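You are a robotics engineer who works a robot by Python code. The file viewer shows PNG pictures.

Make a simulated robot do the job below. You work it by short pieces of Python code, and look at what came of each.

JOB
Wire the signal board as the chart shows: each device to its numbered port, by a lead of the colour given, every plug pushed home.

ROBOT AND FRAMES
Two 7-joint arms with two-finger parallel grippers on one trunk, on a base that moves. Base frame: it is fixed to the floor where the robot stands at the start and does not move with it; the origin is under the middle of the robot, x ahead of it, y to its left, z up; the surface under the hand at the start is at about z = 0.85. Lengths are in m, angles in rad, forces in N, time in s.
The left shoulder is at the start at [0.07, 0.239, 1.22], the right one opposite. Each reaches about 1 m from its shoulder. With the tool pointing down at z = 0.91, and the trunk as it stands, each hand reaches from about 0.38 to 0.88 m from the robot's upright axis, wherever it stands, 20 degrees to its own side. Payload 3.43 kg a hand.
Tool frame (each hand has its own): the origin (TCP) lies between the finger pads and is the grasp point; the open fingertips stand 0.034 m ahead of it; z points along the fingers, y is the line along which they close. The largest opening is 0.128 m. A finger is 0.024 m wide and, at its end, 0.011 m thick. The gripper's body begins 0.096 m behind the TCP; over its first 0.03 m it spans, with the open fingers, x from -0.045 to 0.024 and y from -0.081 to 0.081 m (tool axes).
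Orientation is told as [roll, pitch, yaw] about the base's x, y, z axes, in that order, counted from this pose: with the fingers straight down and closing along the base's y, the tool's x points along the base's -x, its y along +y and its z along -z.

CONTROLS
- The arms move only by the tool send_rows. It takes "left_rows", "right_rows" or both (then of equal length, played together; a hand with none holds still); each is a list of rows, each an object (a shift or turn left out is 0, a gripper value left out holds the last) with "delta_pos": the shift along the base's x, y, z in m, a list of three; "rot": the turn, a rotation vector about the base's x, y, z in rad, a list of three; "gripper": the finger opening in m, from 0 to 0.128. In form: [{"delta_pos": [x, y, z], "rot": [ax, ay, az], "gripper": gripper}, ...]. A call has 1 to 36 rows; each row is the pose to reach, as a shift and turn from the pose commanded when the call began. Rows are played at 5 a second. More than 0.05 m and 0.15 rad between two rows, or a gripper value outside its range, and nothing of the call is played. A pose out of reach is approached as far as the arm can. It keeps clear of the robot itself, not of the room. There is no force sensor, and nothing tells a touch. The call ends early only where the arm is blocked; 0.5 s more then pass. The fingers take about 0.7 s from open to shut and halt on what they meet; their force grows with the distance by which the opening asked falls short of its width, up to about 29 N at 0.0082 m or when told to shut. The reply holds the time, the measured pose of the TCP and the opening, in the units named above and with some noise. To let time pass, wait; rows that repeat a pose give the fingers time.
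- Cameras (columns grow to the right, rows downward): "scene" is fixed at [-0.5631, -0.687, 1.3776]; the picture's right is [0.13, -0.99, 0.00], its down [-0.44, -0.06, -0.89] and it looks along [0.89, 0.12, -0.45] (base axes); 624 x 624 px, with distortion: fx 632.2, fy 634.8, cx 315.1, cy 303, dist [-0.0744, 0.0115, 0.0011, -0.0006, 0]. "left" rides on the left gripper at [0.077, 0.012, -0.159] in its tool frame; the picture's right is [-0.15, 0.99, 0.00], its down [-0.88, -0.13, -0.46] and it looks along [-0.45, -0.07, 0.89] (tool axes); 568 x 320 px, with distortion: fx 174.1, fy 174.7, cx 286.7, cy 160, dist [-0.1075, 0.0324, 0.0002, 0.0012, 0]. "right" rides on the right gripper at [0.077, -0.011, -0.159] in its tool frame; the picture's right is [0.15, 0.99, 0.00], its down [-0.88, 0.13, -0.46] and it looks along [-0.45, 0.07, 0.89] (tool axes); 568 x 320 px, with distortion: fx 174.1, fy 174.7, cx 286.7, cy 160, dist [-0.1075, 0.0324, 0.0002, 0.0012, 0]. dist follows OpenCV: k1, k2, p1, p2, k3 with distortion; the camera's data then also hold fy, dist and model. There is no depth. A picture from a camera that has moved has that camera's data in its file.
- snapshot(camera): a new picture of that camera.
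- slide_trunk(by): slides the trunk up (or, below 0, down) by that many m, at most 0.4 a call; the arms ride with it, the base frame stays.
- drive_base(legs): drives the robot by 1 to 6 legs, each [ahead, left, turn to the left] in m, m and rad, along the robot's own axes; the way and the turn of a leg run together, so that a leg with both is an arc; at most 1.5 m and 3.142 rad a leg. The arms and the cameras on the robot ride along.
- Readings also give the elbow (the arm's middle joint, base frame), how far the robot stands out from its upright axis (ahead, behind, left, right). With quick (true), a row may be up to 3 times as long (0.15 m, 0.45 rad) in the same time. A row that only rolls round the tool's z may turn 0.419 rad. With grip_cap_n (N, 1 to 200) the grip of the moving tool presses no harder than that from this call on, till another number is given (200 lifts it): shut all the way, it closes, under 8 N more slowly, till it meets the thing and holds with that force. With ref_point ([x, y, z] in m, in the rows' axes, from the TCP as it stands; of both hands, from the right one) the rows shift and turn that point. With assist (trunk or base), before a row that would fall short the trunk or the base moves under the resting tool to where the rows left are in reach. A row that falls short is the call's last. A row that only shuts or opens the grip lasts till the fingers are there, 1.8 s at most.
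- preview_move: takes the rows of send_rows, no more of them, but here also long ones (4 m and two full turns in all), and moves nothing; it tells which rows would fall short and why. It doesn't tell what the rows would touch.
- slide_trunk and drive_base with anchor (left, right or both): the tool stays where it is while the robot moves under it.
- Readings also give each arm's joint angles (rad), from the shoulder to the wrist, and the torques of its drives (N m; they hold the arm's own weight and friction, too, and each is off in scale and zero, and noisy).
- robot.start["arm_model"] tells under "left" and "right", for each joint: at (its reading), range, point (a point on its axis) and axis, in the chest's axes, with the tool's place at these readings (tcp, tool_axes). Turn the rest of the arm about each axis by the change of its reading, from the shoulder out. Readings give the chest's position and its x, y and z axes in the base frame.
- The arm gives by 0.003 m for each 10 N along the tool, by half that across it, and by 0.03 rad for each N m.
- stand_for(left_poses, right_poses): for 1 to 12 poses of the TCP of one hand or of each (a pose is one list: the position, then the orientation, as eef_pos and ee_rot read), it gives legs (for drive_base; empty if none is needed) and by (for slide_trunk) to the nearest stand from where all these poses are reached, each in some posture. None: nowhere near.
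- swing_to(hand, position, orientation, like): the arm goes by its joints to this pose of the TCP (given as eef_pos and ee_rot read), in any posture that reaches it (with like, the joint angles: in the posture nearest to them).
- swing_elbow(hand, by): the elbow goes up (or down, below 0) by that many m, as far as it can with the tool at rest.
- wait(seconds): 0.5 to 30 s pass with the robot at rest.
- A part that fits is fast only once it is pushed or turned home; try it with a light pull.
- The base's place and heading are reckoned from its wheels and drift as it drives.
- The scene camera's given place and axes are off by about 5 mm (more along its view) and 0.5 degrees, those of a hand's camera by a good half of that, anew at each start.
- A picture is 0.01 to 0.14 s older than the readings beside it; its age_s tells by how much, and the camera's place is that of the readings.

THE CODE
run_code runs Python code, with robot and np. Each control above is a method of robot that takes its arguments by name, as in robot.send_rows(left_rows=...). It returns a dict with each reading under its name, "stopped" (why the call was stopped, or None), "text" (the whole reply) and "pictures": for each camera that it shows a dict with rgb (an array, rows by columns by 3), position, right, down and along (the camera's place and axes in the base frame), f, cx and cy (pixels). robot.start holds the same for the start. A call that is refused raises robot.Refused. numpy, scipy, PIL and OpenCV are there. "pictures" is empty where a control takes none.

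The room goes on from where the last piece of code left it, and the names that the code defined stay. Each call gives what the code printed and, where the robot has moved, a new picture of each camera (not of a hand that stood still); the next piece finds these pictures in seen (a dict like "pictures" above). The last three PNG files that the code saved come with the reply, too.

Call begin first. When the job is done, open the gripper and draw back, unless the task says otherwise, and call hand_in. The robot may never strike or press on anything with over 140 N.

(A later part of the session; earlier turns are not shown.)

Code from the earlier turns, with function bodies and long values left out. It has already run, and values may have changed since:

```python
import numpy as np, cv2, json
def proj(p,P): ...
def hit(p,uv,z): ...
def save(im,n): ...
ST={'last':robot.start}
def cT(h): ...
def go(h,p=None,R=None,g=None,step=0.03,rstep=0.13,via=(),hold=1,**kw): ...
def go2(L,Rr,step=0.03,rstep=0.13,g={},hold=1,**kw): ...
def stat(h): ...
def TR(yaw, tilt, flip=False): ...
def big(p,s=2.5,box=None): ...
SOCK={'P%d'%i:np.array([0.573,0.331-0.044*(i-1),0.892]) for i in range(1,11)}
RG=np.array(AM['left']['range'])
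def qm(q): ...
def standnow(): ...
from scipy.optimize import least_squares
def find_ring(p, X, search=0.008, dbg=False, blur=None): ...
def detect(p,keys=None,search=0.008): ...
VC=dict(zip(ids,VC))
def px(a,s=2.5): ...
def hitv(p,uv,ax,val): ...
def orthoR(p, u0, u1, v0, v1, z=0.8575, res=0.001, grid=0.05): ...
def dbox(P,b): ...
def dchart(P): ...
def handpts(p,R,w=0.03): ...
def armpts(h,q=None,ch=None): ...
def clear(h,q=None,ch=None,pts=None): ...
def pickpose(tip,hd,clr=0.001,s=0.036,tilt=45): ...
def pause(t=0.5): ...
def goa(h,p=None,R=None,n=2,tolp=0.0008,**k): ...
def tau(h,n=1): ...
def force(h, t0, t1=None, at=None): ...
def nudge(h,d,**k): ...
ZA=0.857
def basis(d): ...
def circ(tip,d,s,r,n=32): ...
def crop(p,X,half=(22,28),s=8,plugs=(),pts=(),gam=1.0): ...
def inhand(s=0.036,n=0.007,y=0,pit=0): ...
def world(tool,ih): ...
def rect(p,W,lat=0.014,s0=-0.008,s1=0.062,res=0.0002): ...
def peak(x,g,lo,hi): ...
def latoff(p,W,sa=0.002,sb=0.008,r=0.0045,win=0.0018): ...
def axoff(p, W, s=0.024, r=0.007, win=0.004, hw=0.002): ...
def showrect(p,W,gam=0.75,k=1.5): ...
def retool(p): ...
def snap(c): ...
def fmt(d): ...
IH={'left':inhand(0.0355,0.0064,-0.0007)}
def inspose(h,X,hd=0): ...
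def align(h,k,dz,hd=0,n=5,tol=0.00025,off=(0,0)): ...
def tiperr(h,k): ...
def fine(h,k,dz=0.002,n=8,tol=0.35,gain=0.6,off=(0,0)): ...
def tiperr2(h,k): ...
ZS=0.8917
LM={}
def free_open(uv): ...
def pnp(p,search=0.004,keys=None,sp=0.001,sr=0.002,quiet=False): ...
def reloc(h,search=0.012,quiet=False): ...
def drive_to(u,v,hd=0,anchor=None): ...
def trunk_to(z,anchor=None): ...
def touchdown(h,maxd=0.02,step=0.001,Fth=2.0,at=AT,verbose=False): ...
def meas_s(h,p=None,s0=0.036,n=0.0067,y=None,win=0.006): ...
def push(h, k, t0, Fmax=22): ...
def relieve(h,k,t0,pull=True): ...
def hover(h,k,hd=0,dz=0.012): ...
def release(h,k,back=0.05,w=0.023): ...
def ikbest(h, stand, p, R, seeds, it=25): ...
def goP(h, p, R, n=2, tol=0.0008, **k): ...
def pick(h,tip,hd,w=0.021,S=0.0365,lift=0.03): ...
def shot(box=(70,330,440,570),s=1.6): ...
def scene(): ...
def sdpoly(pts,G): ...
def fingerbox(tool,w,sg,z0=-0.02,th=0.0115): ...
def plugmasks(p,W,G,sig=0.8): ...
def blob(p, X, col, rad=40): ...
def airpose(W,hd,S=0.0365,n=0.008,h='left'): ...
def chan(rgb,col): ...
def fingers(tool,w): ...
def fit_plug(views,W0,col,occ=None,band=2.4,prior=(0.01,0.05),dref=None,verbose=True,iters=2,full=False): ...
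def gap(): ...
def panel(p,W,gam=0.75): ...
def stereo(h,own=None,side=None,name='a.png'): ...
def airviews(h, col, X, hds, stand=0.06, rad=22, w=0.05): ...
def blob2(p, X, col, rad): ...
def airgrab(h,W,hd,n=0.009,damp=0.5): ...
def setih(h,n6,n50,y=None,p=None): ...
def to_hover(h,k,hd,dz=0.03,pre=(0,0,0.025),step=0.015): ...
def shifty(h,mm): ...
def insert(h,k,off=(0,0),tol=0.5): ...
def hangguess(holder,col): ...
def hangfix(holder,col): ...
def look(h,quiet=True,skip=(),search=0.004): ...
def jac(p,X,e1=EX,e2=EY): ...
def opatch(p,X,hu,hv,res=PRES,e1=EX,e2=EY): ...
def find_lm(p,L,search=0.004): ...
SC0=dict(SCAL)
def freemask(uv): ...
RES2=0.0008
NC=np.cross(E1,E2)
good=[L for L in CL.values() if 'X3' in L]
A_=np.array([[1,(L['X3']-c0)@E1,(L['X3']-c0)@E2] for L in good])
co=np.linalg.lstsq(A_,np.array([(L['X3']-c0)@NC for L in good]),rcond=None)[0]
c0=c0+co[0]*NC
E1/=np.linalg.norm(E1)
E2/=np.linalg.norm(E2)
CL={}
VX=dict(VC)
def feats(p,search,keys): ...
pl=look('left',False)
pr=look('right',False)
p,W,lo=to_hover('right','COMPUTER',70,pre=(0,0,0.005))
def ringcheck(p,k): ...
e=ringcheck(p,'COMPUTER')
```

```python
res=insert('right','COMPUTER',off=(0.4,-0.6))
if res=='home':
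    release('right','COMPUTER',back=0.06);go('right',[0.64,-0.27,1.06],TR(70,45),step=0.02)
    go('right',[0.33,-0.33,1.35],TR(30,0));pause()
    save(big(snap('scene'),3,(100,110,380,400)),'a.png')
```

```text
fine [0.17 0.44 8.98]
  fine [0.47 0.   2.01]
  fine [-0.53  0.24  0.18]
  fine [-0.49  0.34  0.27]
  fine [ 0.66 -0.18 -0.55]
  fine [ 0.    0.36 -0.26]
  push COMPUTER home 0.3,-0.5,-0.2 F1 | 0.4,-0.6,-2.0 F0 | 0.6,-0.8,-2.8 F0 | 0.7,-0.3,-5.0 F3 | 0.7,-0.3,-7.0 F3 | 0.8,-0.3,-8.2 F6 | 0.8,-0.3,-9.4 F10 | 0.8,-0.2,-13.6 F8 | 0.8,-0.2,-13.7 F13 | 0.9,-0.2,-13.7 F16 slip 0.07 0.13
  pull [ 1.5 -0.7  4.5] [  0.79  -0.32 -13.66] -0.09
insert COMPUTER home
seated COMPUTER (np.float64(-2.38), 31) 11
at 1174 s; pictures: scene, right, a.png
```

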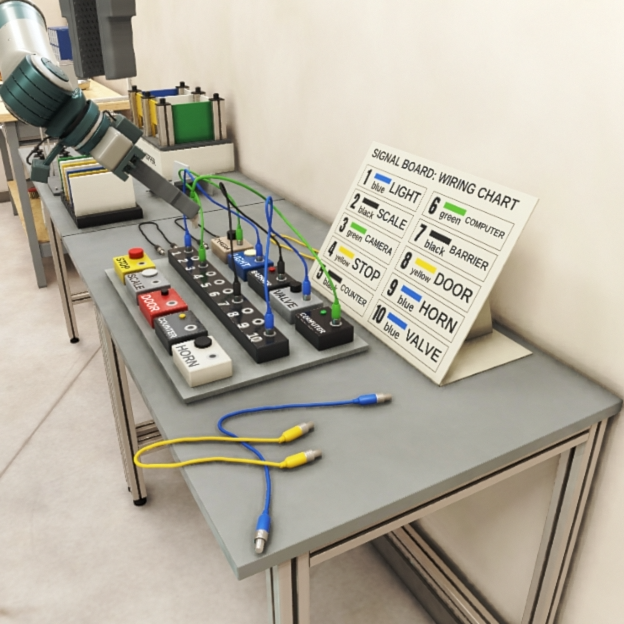

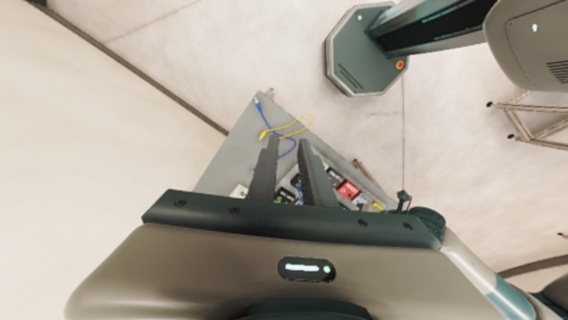

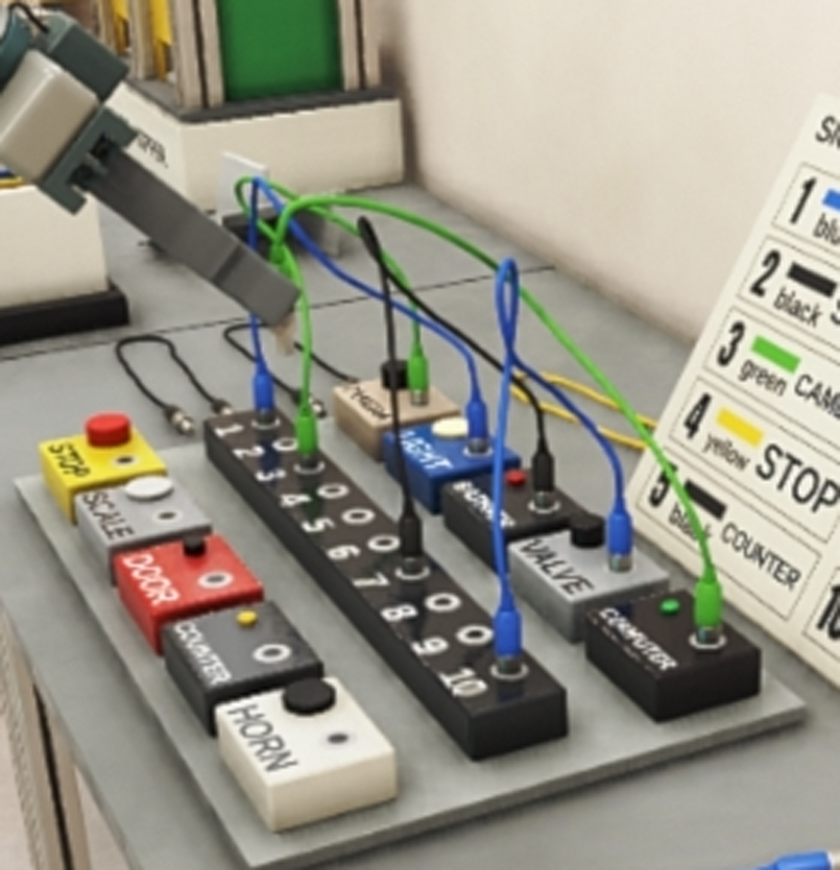

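```python
go('left',[0.50,0.10,1.02],step=0.012)
p,W,lo=to_hover('left','P6',0,dz=0.02,pre=(-0.04,0,0.015),step=0.01);ringcheck(p,'P6');save(panel(p,W),'b.png');s2=scene()
res=insert('left','P6')
if res=='home':
    p,Wp=release('left','P6',back=0.06)
    go('left',[0.36,0.12,1.14],TR(0,15),step=0.02);pause()
save(big(snap('scene'),3,(100,110,380,400)),'a.png')
```

```text
gap 0.409 {'board': 0.087}
  hover P6 n 20 [-0.8 -0.  11.8] d [ 0.0012  0.0052 -1.    ] (c -0.15 w 8.7 g (13, 9)) (np.float64(0.06), 22)
  ring P6 px [ 0.04 -0.1 ] mm [-0.21  0.08] sc 0.96 rms 9.3 con 113
  fine [-0.84 -0.03  9.85]
  fine [0.05 0.87 0.  ]
  fine [0.07 0.85 0.14]
  fine [0.04 0.88 0.1 ]
  fine [-0.19 -0.13  1.08]
  fine [-0.02 -0.25 -0.04]
  push P6 home -0.3,-0.2,0.2 F-0 | -0.1,-0.3,-0.9 F-0 | 0.1,0.1,-2.5 F1 | 0.1,-0.0,-4.2 F3 | 0.1,0.0,-6.5 F3 | 0.2,-0.0,-7.9 F7 | 0.2,-0.0,-11.4 F8 | 0.2,-0.1,-12.9 F9 | 0.3,-0.1,-12.9 F15 | 0.3,-0.0,-13.0 F17 slip 0.04 -0.25
  pull [-0.2 -0.5  5.8] [  0.13  -0.12 -12.93] -0.18
insert P6 home
seated P6 (np.float64(-0.23), 11) 27
at 1214 s; pictures: scene, left, b.png, a.png
```

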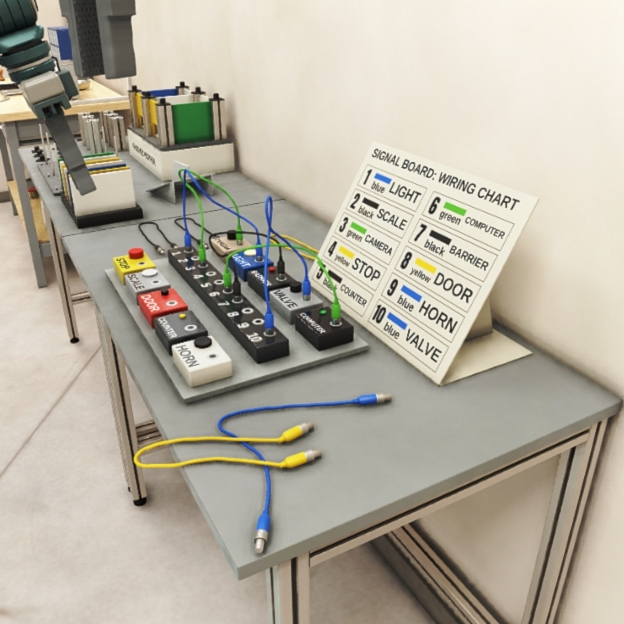

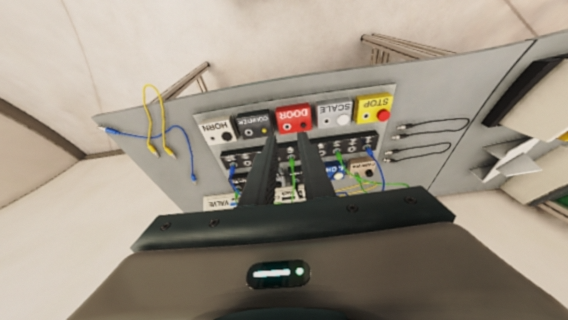

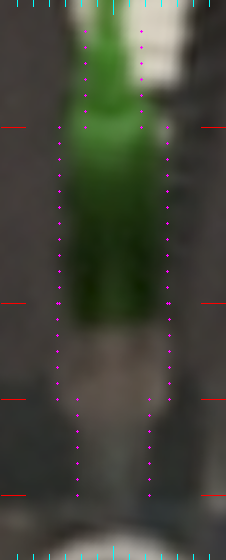

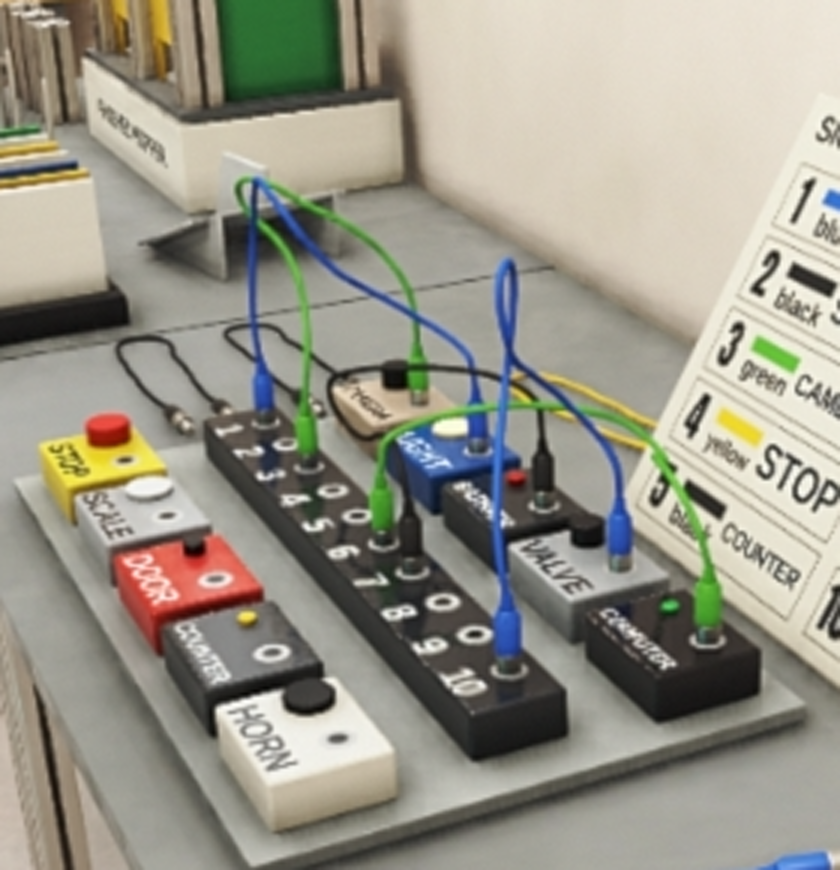

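```python
go('left',[0.30,0.3,1.25],TR(20,0))
trunk_to(1.33);drive_to(-0.1,0.2);go('left',[0.40,0.52,1.25],TR(60,0));drive_to(0.08,0.2)
go('left',[0.62,0.52,1.15],TR(95,-20));pause();reloc('left',0.014)
p,R=pickpose([0.83,0.185],-80)
go('left',p+[-0.01,0.06,0.10],R,g=0.08,step=0.02,via=[(np.array([0.78,0.42,1.12]),R)]);pause();stat('left');print(clear('left'),clear('right'));pl=look('left',False)
save(orthoR(pl,0.78,0.91,0.15,0.32,z=ZA,res=0.00025,grid=0.01),'a.png')
```

```text
stand [-0.1018  0.1932 -0.3055  1.3301]  
stand [ 0.0804  0.2012 -0.0763  1.3305]  
pnp left 5 med 0.39 dv [-1.2 -0.1  0.4  2.6  5.1  0.6]
left p [0.8126 0.2951 0.9813] z [ 0.1219 -0.6955 -0.7081] x [ 0.1262 -0.6968  0.7061] w 0.0803 err [ 1.5 -0.7 -2.2] [0.001 0.003 0.002] q [1.417, 0.564, -1.806, 1.283, -0.878, 0.7, -1.101] elb [0.5258 0.6465 1.2643]
{'wall': 0.089} {}
pnp left 16 med 0.52 dv [-3.3 -0.3 -3.8  0.5 -2.9 -1.1]
at 1234 s; pictures: scene, right, left, a.png
```

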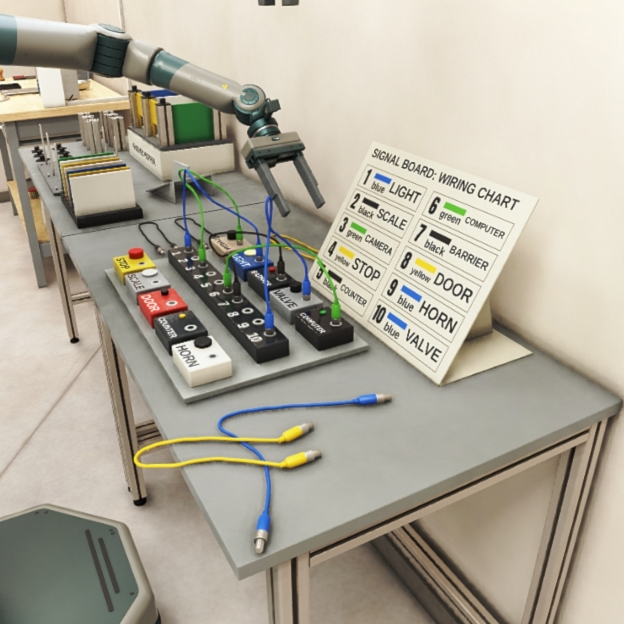

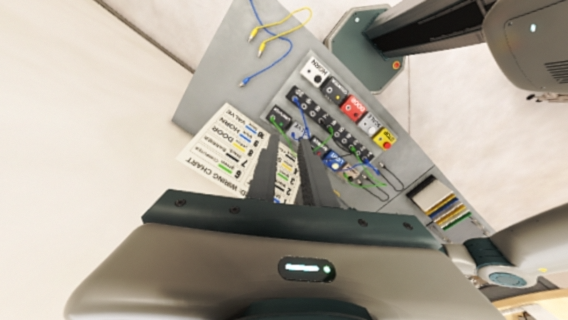

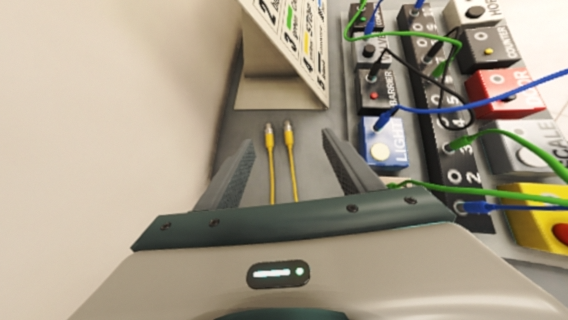

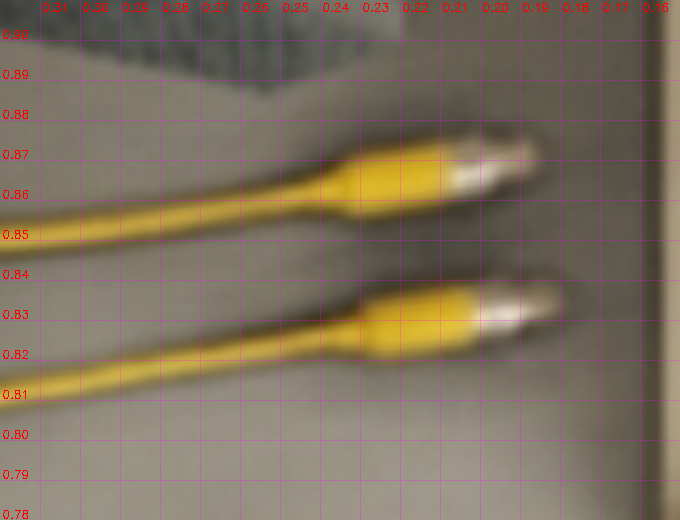

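```python
reloc('left')
p,R=pickpose([0.834,0.181],-81);print(clear('left',pts=handpts(p,R)));go('left',p+[-0.003,0.02,0.05],R,g=0.022,step=0.015);print(clear('left'))
b,c=pick('left',[0.834,0.181],-81,w=0.022)
ims=[];bx=(130,0,400,310)
go('left',[0.82,0.31,1.08],TR(-85,25,True),step=0.015,rstep=0.08,via=[(cT('left')[0]+[-0.003,0.03,0.04],cT('left')[1])]);shot(bx,1.6)
go('left',[0.81,0.32,1.24],TR(-90,20,True),step=0.012,rstep=0.08);shot(bx,1.6)
go('left',[0.79,0.36,1.38],TR(-90,15,True),step=0.008,rstep=0.08);shot(bx,1.6)
stat('left');print(meas_s('left',n=0.007));save(np.hstack(ims),'a.png')
```

```text
pnp left 16 med 0.50 dv [-3.  -0.2 -4.   0.6 -3.  -1. ]
{'table': 0.067, 'board': 0.008, 'wall': 0.071}
{'board': 0.06, 'wall': 0.078}
  before: z 0.8544 s 0.0360 g 44 [ 0.1 -0.3 -0.2]
  touch z 0.8501 [-0.  -2.  -5.1]
  picked width 0.0123 0.0123 s [ 0.0366 37.    ] [ 0.0367 39.    ]
left p [0.791  0.3593 1.3789] z [ 0.0023 -0.2609 -0.9654] x [ 0.0012 -0.9654  0.2609] w 0.0123 err [ 1.  -0.7 -1.1] [-0.002 -0.002  0.002] q [2.14, 0.415, -1.922, 1.079, -0.857, 1.569, -0.939] elb [0.4991 0.5917 1.5431]
(np.float64(0.03664), 40)
at 1268 s; pictures: scene, left, a.png
```

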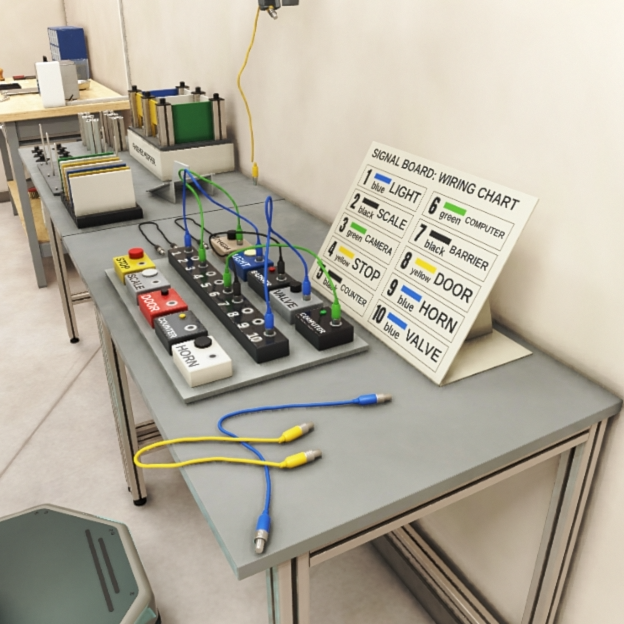

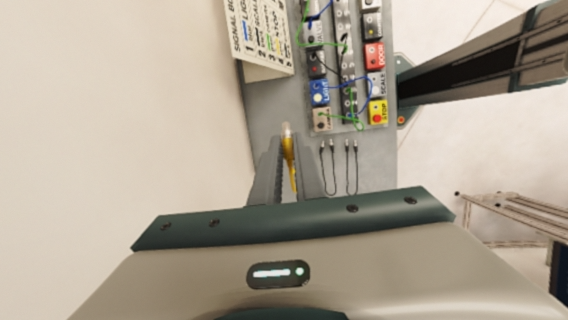

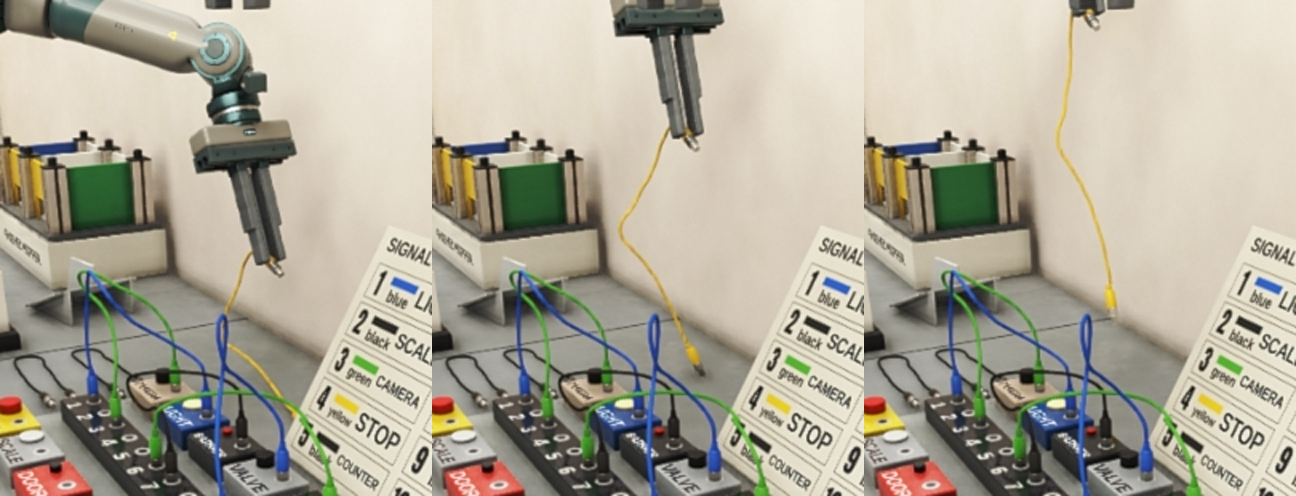

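```python
trunk_to(1.44)
go('left',[0.62,0.46,1.50],TR(-90,10,True),step=0.01,rstep=0.07)
drive_to(-0.1,0.25,anchor='left')
go('left',[0.40,0.44,1.50],TR(70,0),step=0.01,rstep=0.07)
drive_to(-0.28,0.33,anchor='left')
go('left',[0.22,0.27,1.40],TR(0,15),step=0.01,rstep=0.07,via=[(np.array([0.30,0.40,1.47]),TR(50,0))])
drive_to(-0.42,0.33,anchor='left');trunk_to(1.30,anchor='left');stat('left');stat('right')
go('right',[0.2,0.05,1.15],TR(30,30));pause(3)
ST['nopnp']=True
X=hangfix('left','yellow');print(X)
Wh,AV=airviews('right','yellow',X,(10,45,80));stat('right')
save(np.hstack([crop(x,Wh[0]-0.025*Wh[1],half=(22,32),s=6,plugs=[Wh]) for x in AV]),'a.png')
```

```text
stand [-0.1021  0.2487 -0.172   1.44  ]  
stand [-0.2677  0.3273 -0.172   1.44  ]  
stand [-0.4223  0.3313 -0.0574  1.44  ]  
left p [0.222  0.2676 1.4001] z [ 0.259  -0.0015 -0.9659] x [-0.9659  0.0019 -0.259 ] w 0.0123 err [0. 0. 0.] [0. 0. 0.] q [2.211, 0.054, -1.686, 1.182, -1.189, 1.625, -2.026] elb [-0.0065  0.5591  1.5544]
right p [0.0895 0.0276 1.3636] z [-0.0036  0.0002 -1.    ] x [-0.8658 -0.5003  0.003 ] w 0.0236 err [0. 0. 0.] [0. 0. 0.] q [2.377, 0.855, -1.864, 1.794, 2.145, -1.78, 0.398] elb [-0.1326 -0.214   1.5129]
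[0.3004 0.2614 1.0239]
  tri [0.2993 0.2597 1.0271] [[-0.0, -0.5], [-0.1, 0.6]] 0
  tri [0.2996 0.2597 1.0265] [[-0.0, -0.8], [-0.2, 0.2], [-0.1, 0.6]] 0
  fit tip [0.2988 0.2605 0.9908] d [-0.0254  0.0082 -0.9996] rms 9.4
right p [0.2866 0.1774 1.0646] z [ 0.1243  0.6965 -0.7067] x [-0.1222 -0.696  -0.7075] w 0.0502 err [ 2.1  0.9 -0.6] [ 0.    -0.001 -0.001] q [1.593, 0.756, -1.778, 1.489, 2.238, -0.82, -0.976] elb [-0.0187 -0.1813  1.2989]
at 1330 s; pictures: scene, right, left, a.png
```

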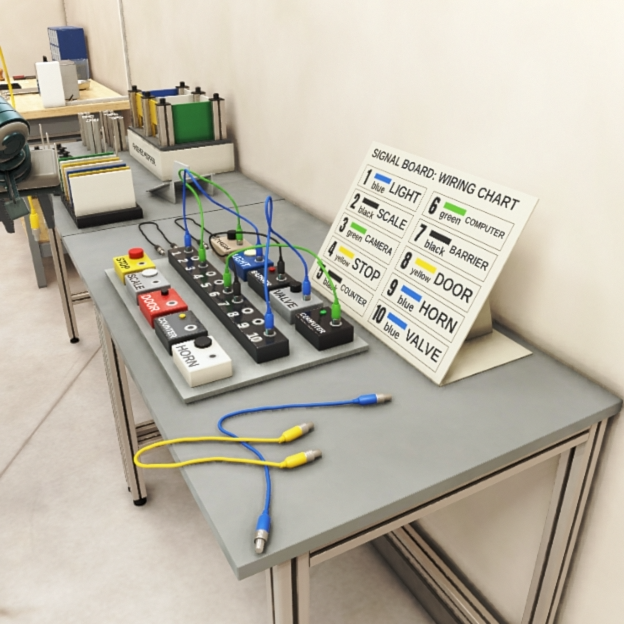

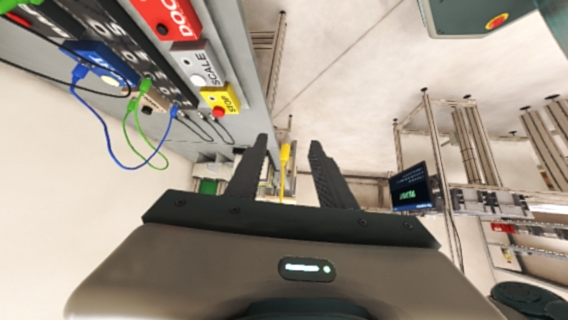

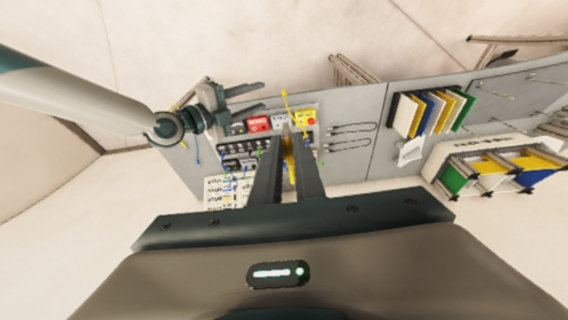

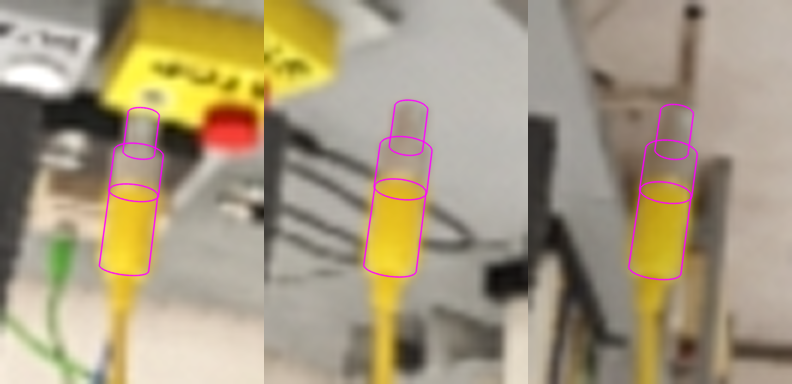

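```python
a,b=airgrab('right',Wh,70);ST['nopnp']=False
go('right',[0.31,0.17,1.13],TR(60,45),step=0.02)
go2([(np.array([0.23,0.30,1.28]),TR(-15,35))],[(np.array([0.28,0.13,1.13]),TR(45,45))],step=0.02,rstep=0.09);print(gap())
go('left',[0.25,0.29,1.13],TR(-30,45),step=0.02,rstep=0.09);pause();print(gap())
drive_to(-0.28,0.24);trunk_to(1.26,anchor='both')
def stereo_station(v0,z=1.0):
    go2([(np.array([0.41,v0+0.075,z+0.05]),TR(-30,45))],[(np.array([0.44,v0-0.075,z+0.05]),TR(45,45))],step=0.02);pause()
    reloc('left',0.014);reloc('left',0.005,True)
    go2([(np.array([0.42,v0+0.075,z]),TR(-30,45))],[(np.array([0.445,v0-0.075,z]),TR(45,45))],step=0.02);pause();print(gap(),clear('left'),clear('right'))
    pl=look('left',False);pr=look('right',False)
    save(np.hstack([stereo('left',pl,pr),stereo('right',pr,pl)]),'b.png');return pl,pr
pl,pr=stereo_station(0.2)
```

```text
before s 0.0354 g 30
  width 0.0124 s 0.0354 g 30
0.13164194274251767
0.07102810991749947
stand [-0.2833  0.2368 -0.0574  1.2948]  
pnp left 12 med 0.35 dv [-0.1 -1.1  5.8 -4.1  2.3  0.6]
0.056742401963393654 {} {}
pnp left 10 med 0.38 dv [ 0.9  0.8 -0.4 -0.2 -0.7  0.3]
pnp right 17 med 0.46 dv [ 0.2  1.1 -2.4 -1.6 -0.5  1. ]
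  left in left pin (c -0.12 w 9.7 g (71, 41)) boot (c 3.20 w 13.5 g (40, 33)) ax (np.float64(-0.23), 29) a(tool y,n) [ 1.   -0.06]
  left in right pin (c -0.67 w 11.1 g (5, 17)) boot (c -0.18 w 8.4 g (22, 48)) ax (np.float64(0.2), 33) a(tool y,n) [-0.12  0.99]
  right in right pin (c -0.08 w 9.2 g (24, 44)) boot (c -0.31 w 5.5 g (31, 45)) ax (np.float64(-0.2), 26) a(tool y,n) [1.   0.08]
  right in left pin (c 1.31 w 11.3 g (5, 23)) boot (c 0.84 w 8.3 g (40, 57)) ax (np.float64(-0.37), 16) a(tool y,n) [-0.13 -0.99]
at 1356 s; pictures: scene, right, left, b.png
```

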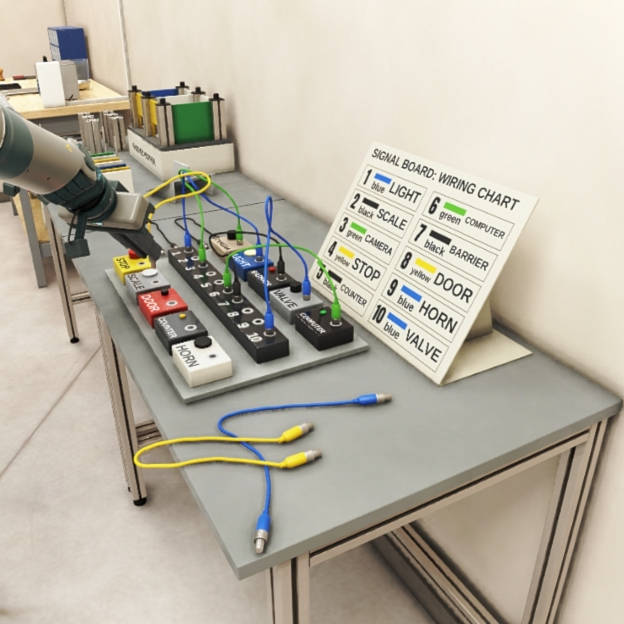

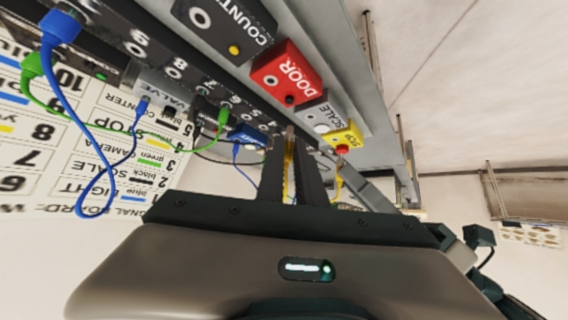

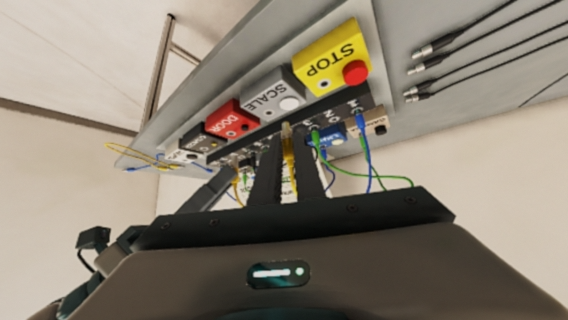

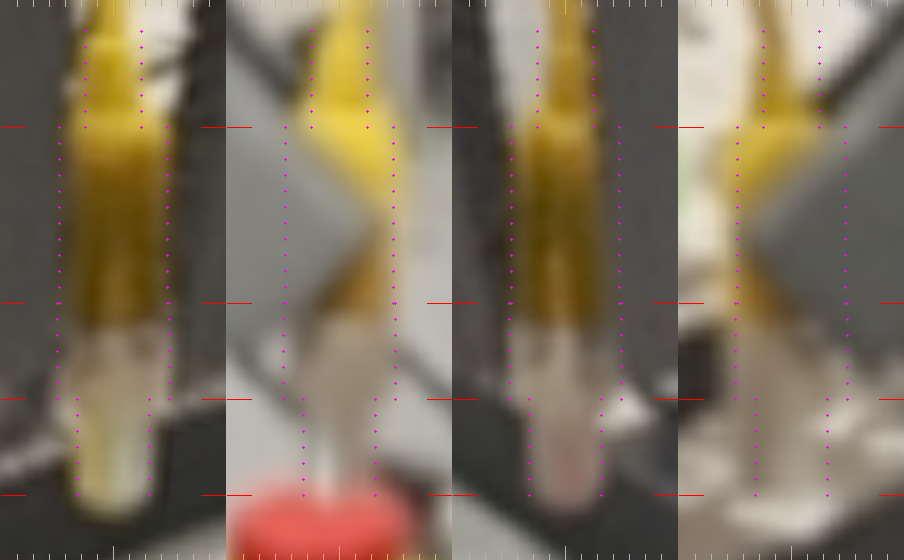

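```python
go2([(np.array([0.40,0.275,1.01]),TR(-30,45))],[(np.array([0.40,0.115,1.025]),TR(45,45))],step=0.015);pause();print(gap())
pl=look('left',False);pr=look('right',False)
save(np.hstack([stereo('left',pl,pr),stereo('right',pr,pl)]),'b.png')
```

```text
0.06752050924061206
pnp left 7 med 0.31 dv [ 1.4  0.7 -1.7  0.3 -0.8 -0.8]
pnp right 16 med 0.24 dv [-1.4  1.  -1.5 -1.5 -0.5 -0.1]
  left in left pin (c -0.21 w 9.5 g (70, 29)) boot (c 0.48 w 8.5 g (35, 48)) ax (np.float64(-0.24), 27) a(tool y,n) [ 1.   -0.06]
  left in right pin (c -0.66 w 11.9 g (17, 13)) boot (c -0.66 w 8.3 g (23, 43)) ax (np.float64(0.43), 27) a(tool y,n) [-0.07  1.  ]
  right in right pin (c -0.20 w 8.9 g (50, 56)) boot (c -0.30 w 5.6 g (34, 44)) ax (np.float64(-0.13), 26) a(tool y,n) [1.   0.08]
  right in left pin (c 1.76 w 8.7 g (7, 19)) boot (c 0.85 w 7.5 g (44, 40)) ax (np.float64(-0.95), 38) a(tool y,n) [-0.21 -0.98]
at 1358 s; pictures: scene, right, left, b.png
```

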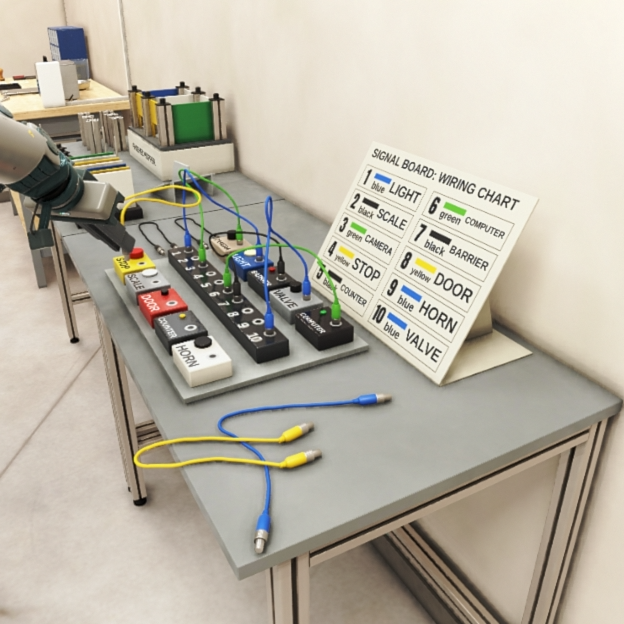

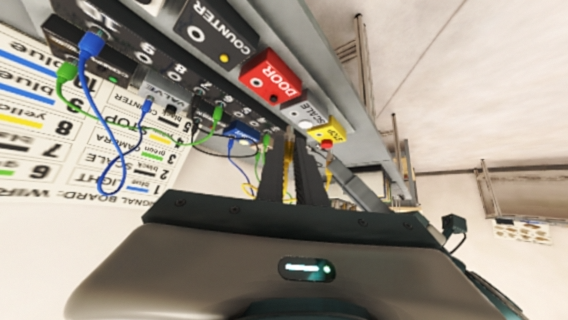

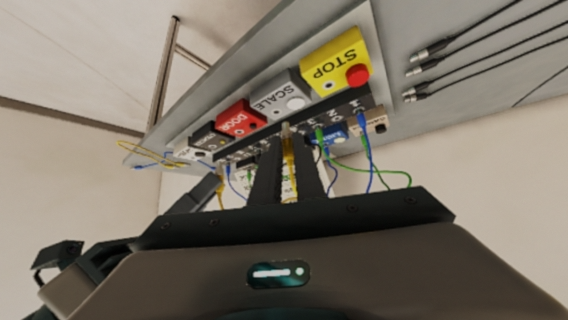

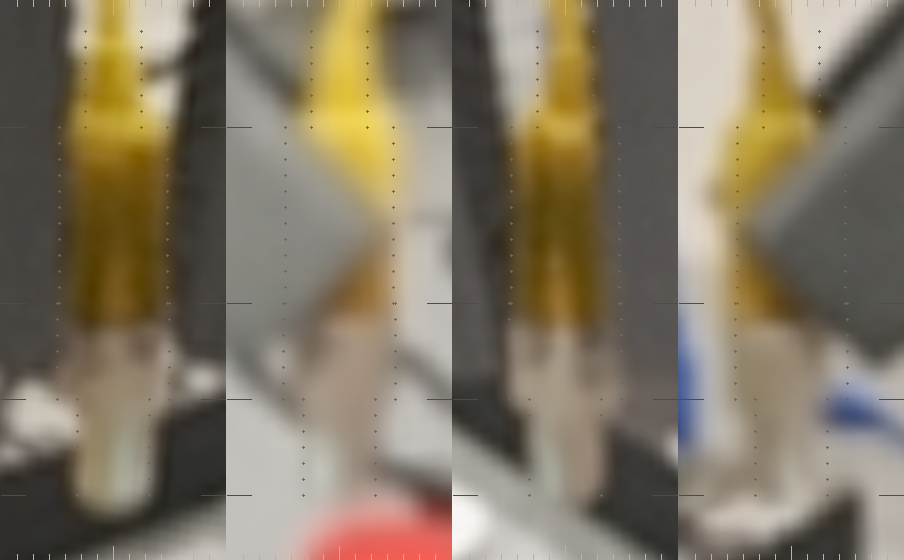

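```python
import inspect
stat()
print(standnow())
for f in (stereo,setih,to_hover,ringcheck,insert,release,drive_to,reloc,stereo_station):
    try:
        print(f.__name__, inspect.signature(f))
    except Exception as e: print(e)
print(IH)
scene()
```

```text
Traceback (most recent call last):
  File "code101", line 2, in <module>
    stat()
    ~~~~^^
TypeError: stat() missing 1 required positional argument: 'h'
at 1358 s; pictures: none, as the robot has not moved
```

```python
import inspect
stat('left'); stat('right')
print(standnow())
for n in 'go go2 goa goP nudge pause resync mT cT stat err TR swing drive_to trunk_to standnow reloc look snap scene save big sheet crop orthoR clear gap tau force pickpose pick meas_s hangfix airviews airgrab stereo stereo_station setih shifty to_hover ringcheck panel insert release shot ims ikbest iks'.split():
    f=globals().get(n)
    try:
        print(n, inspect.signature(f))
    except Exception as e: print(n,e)
print(IH)
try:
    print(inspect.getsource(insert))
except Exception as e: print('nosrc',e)
```

```text
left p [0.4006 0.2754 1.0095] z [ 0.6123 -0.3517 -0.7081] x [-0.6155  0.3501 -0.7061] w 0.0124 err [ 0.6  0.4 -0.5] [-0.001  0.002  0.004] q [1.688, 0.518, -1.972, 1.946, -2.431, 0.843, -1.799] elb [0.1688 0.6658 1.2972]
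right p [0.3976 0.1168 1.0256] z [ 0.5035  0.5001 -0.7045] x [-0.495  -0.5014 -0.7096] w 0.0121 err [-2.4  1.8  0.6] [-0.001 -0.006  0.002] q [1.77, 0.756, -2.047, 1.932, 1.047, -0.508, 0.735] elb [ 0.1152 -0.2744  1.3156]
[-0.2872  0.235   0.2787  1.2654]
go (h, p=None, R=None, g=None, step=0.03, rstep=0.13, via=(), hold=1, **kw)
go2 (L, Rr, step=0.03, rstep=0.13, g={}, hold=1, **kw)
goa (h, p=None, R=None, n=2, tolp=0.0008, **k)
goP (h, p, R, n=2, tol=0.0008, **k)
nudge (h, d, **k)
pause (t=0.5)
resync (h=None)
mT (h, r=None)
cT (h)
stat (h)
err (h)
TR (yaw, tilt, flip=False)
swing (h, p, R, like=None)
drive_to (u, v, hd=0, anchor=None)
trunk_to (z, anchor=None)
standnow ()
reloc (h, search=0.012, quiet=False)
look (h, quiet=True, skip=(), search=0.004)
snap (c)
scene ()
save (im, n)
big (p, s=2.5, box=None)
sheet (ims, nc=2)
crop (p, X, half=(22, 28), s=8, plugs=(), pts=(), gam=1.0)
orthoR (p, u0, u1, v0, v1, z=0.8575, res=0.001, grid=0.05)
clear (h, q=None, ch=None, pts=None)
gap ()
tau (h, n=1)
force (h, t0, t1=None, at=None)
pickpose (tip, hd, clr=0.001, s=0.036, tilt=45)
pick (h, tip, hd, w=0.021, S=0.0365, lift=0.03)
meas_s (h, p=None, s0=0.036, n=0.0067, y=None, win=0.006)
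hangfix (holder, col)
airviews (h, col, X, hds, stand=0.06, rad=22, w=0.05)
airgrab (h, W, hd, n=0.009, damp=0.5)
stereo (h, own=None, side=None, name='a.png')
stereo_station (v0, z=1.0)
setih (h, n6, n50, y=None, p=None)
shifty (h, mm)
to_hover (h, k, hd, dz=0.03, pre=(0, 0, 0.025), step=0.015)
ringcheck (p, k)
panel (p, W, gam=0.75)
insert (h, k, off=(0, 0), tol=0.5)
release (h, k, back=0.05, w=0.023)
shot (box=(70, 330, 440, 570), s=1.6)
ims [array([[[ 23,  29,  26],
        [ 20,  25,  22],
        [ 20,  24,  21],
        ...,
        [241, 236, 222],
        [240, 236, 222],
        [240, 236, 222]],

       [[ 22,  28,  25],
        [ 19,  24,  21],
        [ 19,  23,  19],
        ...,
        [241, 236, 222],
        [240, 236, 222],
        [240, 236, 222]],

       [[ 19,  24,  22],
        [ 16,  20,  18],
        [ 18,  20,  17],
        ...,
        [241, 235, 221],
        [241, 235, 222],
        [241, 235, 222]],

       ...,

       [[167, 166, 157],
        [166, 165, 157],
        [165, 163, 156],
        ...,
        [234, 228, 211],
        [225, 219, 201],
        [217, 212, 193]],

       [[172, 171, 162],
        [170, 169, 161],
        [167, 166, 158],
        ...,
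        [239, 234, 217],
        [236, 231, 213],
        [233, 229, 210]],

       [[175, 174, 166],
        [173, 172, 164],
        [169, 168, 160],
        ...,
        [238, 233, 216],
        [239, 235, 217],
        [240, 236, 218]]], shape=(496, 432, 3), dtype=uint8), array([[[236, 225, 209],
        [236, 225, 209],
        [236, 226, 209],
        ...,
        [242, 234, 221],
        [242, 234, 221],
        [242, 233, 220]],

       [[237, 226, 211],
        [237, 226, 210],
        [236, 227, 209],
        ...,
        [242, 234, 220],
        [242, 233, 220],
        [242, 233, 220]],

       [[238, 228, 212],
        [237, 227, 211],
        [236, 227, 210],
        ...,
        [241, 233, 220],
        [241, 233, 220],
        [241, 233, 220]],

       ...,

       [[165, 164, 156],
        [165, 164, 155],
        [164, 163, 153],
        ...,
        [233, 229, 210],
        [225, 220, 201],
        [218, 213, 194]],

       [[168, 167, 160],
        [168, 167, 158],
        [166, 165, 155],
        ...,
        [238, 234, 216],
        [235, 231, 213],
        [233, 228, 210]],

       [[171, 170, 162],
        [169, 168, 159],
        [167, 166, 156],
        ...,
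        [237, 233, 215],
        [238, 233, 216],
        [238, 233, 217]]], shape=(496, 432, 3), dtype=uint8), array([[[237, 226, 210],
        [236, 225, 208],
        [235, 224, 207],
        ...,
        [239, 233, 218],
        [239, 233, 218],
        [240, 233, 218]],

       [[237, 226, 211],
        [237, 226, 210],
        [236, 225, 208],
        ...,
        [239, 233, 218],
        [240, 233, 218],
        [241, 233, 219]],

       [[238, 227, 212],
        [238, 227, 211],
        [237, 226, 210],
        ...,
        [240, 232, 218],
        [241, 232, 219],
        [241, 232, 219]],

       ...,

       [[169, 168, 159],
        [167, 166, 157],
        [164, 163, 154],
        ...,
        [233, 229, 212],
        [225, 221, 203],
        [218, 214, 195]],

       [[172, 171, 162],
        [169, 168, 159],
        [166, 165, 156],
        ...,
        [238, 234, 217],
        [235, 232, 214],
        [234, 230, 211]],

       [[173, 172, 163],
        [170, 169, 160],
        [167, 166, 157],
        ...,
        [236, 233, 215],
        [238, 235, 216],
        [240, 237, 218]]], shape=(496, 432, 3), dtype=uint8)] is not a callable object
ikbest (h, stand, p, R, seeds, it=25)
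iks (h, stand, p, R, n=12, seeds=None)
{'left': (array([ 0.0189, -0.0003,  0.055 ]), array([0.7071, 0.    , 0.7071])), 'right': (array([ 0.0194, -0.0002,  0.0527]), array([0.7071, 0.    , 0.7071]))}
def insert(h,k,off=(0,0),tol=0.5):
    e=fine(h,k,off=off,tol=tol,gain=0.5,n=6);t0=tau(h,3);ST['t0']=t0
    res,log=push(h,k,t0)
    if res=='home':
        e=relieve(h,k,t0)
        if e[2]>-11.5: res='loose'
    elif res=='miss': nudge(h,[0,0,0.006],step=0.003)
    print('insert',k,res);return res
at 1358 s; pictures: none, as the robot has not moved
```

```python
shot()
```

```text
at 1358 s; pictures: scene
```

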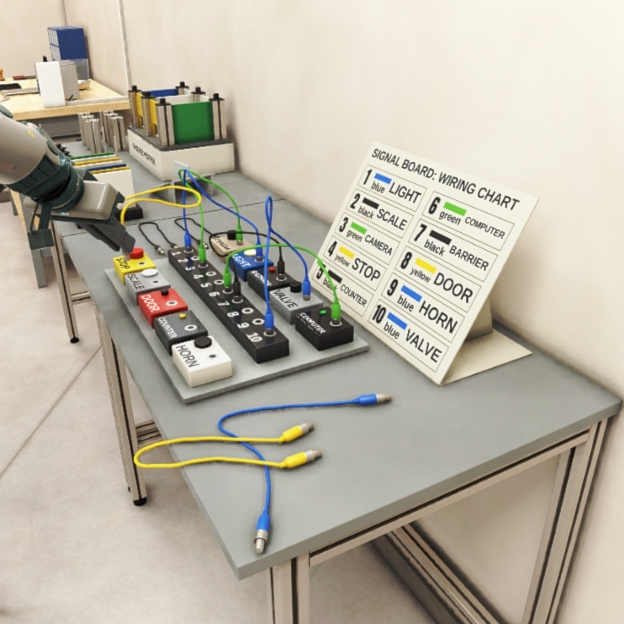

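```python
pl=look('left',False);pr=look('right',False)
setih('left',6.6,6.3,-0.45,pl);setih('right',7.5,7.2,-0.35,pr)
save(np.hstack([stereo('left',pl,pr),stereo('right',pr,pl)]),'b.png')
save(np.vstack([big(pl,2),big(pr,2)]),'a.png')
```

```text
pnp left 7 med 0.28 dv [ 1.4  0.7 -1.8  0.3 -0.9 -0.8]
pnp right 16 med 0.17 dv [-1.2  0.8 -1.6 -1.5 -0.5 -0.1]
left s 0.0372 n 0.0064 pit 0.007 g 28
right s 0.0362 n 0.0073 pit 0.007 g 26
  left in left pin (c -0.08 w 9.6 g (74, 36)) boot (c 0.66 w 8.5 g (37, 50)) ax (np.float64(-0.01), 29) a(tool y,n) [ 1.   -0.06]
  left in right pin (c -0.28 w 11.9 g (12, 10)) boot (c -0.52 w 9.3 g (28, 37)) ax (np.float64(1.06), 30) a(tool y,n) [-0.06  1.  ]
  right in right pin (c 0.06 w 9.0 g (49, 55)) boot (c -0.04 w 5.8 g (33, 44)) ax (np.float64(-0.04), 26) a(tool y,n) [1.   0.07]
  right in left pin (c 0.05 w 8.7 g (5, 13)) boot (c -0.48 w 8.2 g (52, 45)) ax (np.float64(0.02), 42) a(tool y,n) [-0.21 -0.98]
at 1358 s; pictures: b.png, a.png
```

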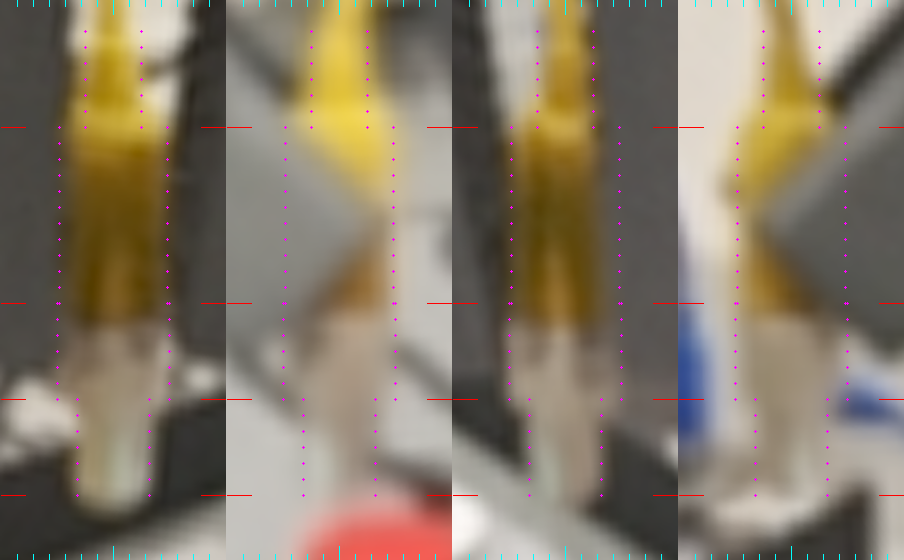

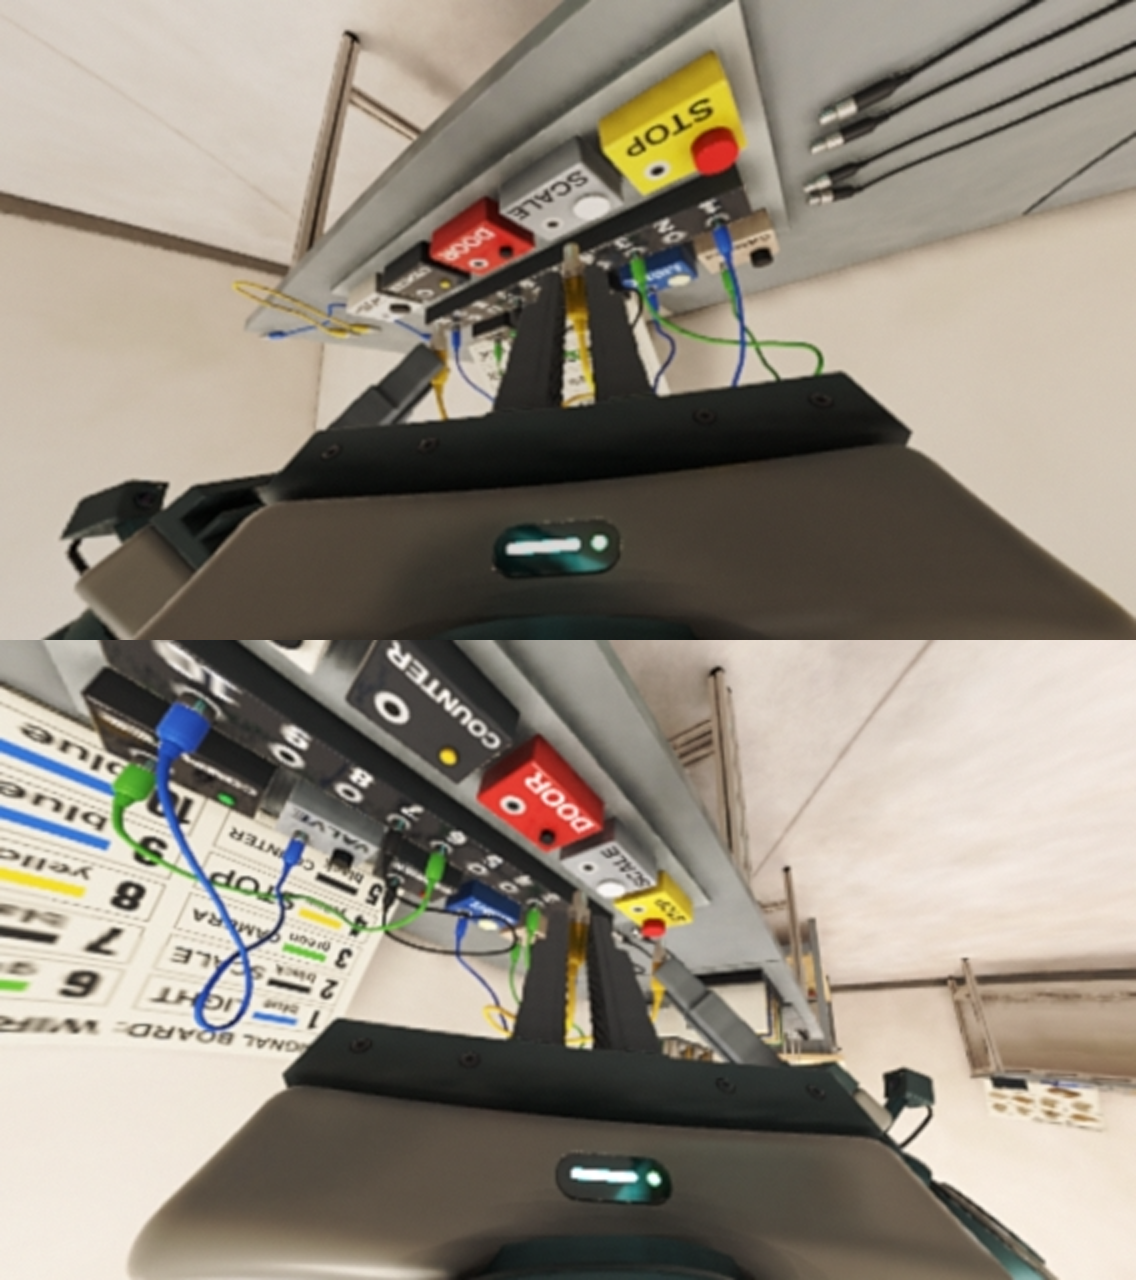

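```python
print(RG.T)
print([k for k in ST['last'].keys()])
s=standnow()
for h,k,hds in (('right','P4',(0,10,20,30)),('left','STOP',(0,15,25))):
    q0=np.array(ST['last'][[x for x in ST['last'] if h in x and 'joint' in x][0]])
    for du in (0,0.08):
      for hd in hds:
        p,R=inspose(h,SOCK[k]+[0,0,-0.0125],hd)
        st=np.array(s)+[du,0,0,0]
        o=ikbest(h,st,p,R,[q0])
        print(h,k,du,hd,[ (round(qm(q),2),np.round(q,2)) for q in o])
```

```text
[[-1.1519 -0.4014 -2.5656  0.0349 -2.8623 -2.0071 -3.002 ]
 [ 2.9671  2.5656  2.5656  2.5133  2.8623  2.0071  3.002 ]]
['stopped', 'text', 'clock', 'left_eef_pos', 'left_ee_rot', 'left_width', 'left_joint angles', 'left_joint torques', 'left_elbow', 'right_eef_pos', 'right_ee_rot', 'right_width', 'right_joint angles', 'right_joint torques', 'right_elbow', 'trunk travel left (down, up)', 'robot x, y, heading', 'stands out', 'chest position', 'chest axes', 'pictures']
right P4 0 0 [(0.64, array([ 1.2 ,  0.24, -1.4 ,  1.28,  0.49, -1.16,  1.18]))]
right P4 0 10 [(0.71, array([ 1.19,  0.31, -1.38,  1.31,  0.56, -1.04,  1.  ]))]
right P4 0 20 [(0.75, array([ 1.16,  0.35, -1.33,  1.31,  0.68, -0.92,  0.74]))]
right P4 0 30 [(0.78, array([ 1.16,  0.38, -1.31,  1.27,  0.87, -0.82,  0.45]))]
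right P4 0.08 0 [(0.69, array([ 1.22,  0.34, -1.51,  1.6 ,  0.46, -1.32,  1.39]))]
right P4 0.08 10 [(0.81, array([ 1.16,  0.41, -1.42,  1.64,  0.48, -1.2 ,  1.17]))]
right P4 0.08 20 [(0.86, array([ 1.12,  0.46, -1.36,  1.64,  0.56, -1.07,  0.94]))]
right P4 0.08 30 [(0.9, array([ 1.1 ,  0.5 , -1.31,  1.61,  0.7 , -0.94,  0.68]))]
left STOP 0 0 [(0.32, array([ 1.55,  0.36, -2.02,  1.73, -2.54,  1.13, -1.36]))]
left STOP 0 15 [(0.43, array([ 1.56,  0.24, -2.03,  1.64, -2.44,  1.32, -1.18]))]
left STOP 0 25 [(0.52, array([ 1.56,  0.16, -2.04,  1.55, -2.34,  1.41, -1.07]))]
left STOP 0.08 0 [(0.26, array([ 1.61,  0.37, -2.12,  1.98, -2.6 ,  1.28, -1.15]))]
left STOP 0.08 15 [(0.42, array([ 1.61,  0.24, -2.11,  1.89, -2.45,  1.45, -0.97]))]
left STOP 0.08 25 [(0.45, array([ 1.58,  0.18, -2.07,  1.81, -2.35,  1.55, -0.88]))]
at 1358 s; pictures: none, as the robot has not moved
```

```python
go2([(np.array([0.43,0.40,1.03]),TR(-15,45))],[(np.array([0.46,0.15,1.03]),TR(15,45))],step=0.02);pause()
print(gap(),clear('left'),clear('right'))
p,W,lo=to_hover('right','P4',15,dz=0.03)
print(ringcheck(p,'P4'))
save(np.hstack([crop(p,SOCK['P4']+[0,0,0.012],(40,40),6,[W],[SOCK['P4']]),panel(p,W)[:480]]),'a.png')
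```

```text
0.10271601874555245 {} {}
gap 0.117 {'board': 0.097}
  hover P4 n 24 [ 0.3  0.  11.7] d [-0.0011 -0.0085 -1.    ] (c -0.10 w 8.8 g (14, 9)) (np.float64(0.1), 16)
  ring P4 px [-0.11 -0.04] mm [-0.01 -0.17] sc 0.95 rms 7.7 con 142
[-0.0121 -0.1652]
at 1366 s; pictures: scene, right, left, a.png
```

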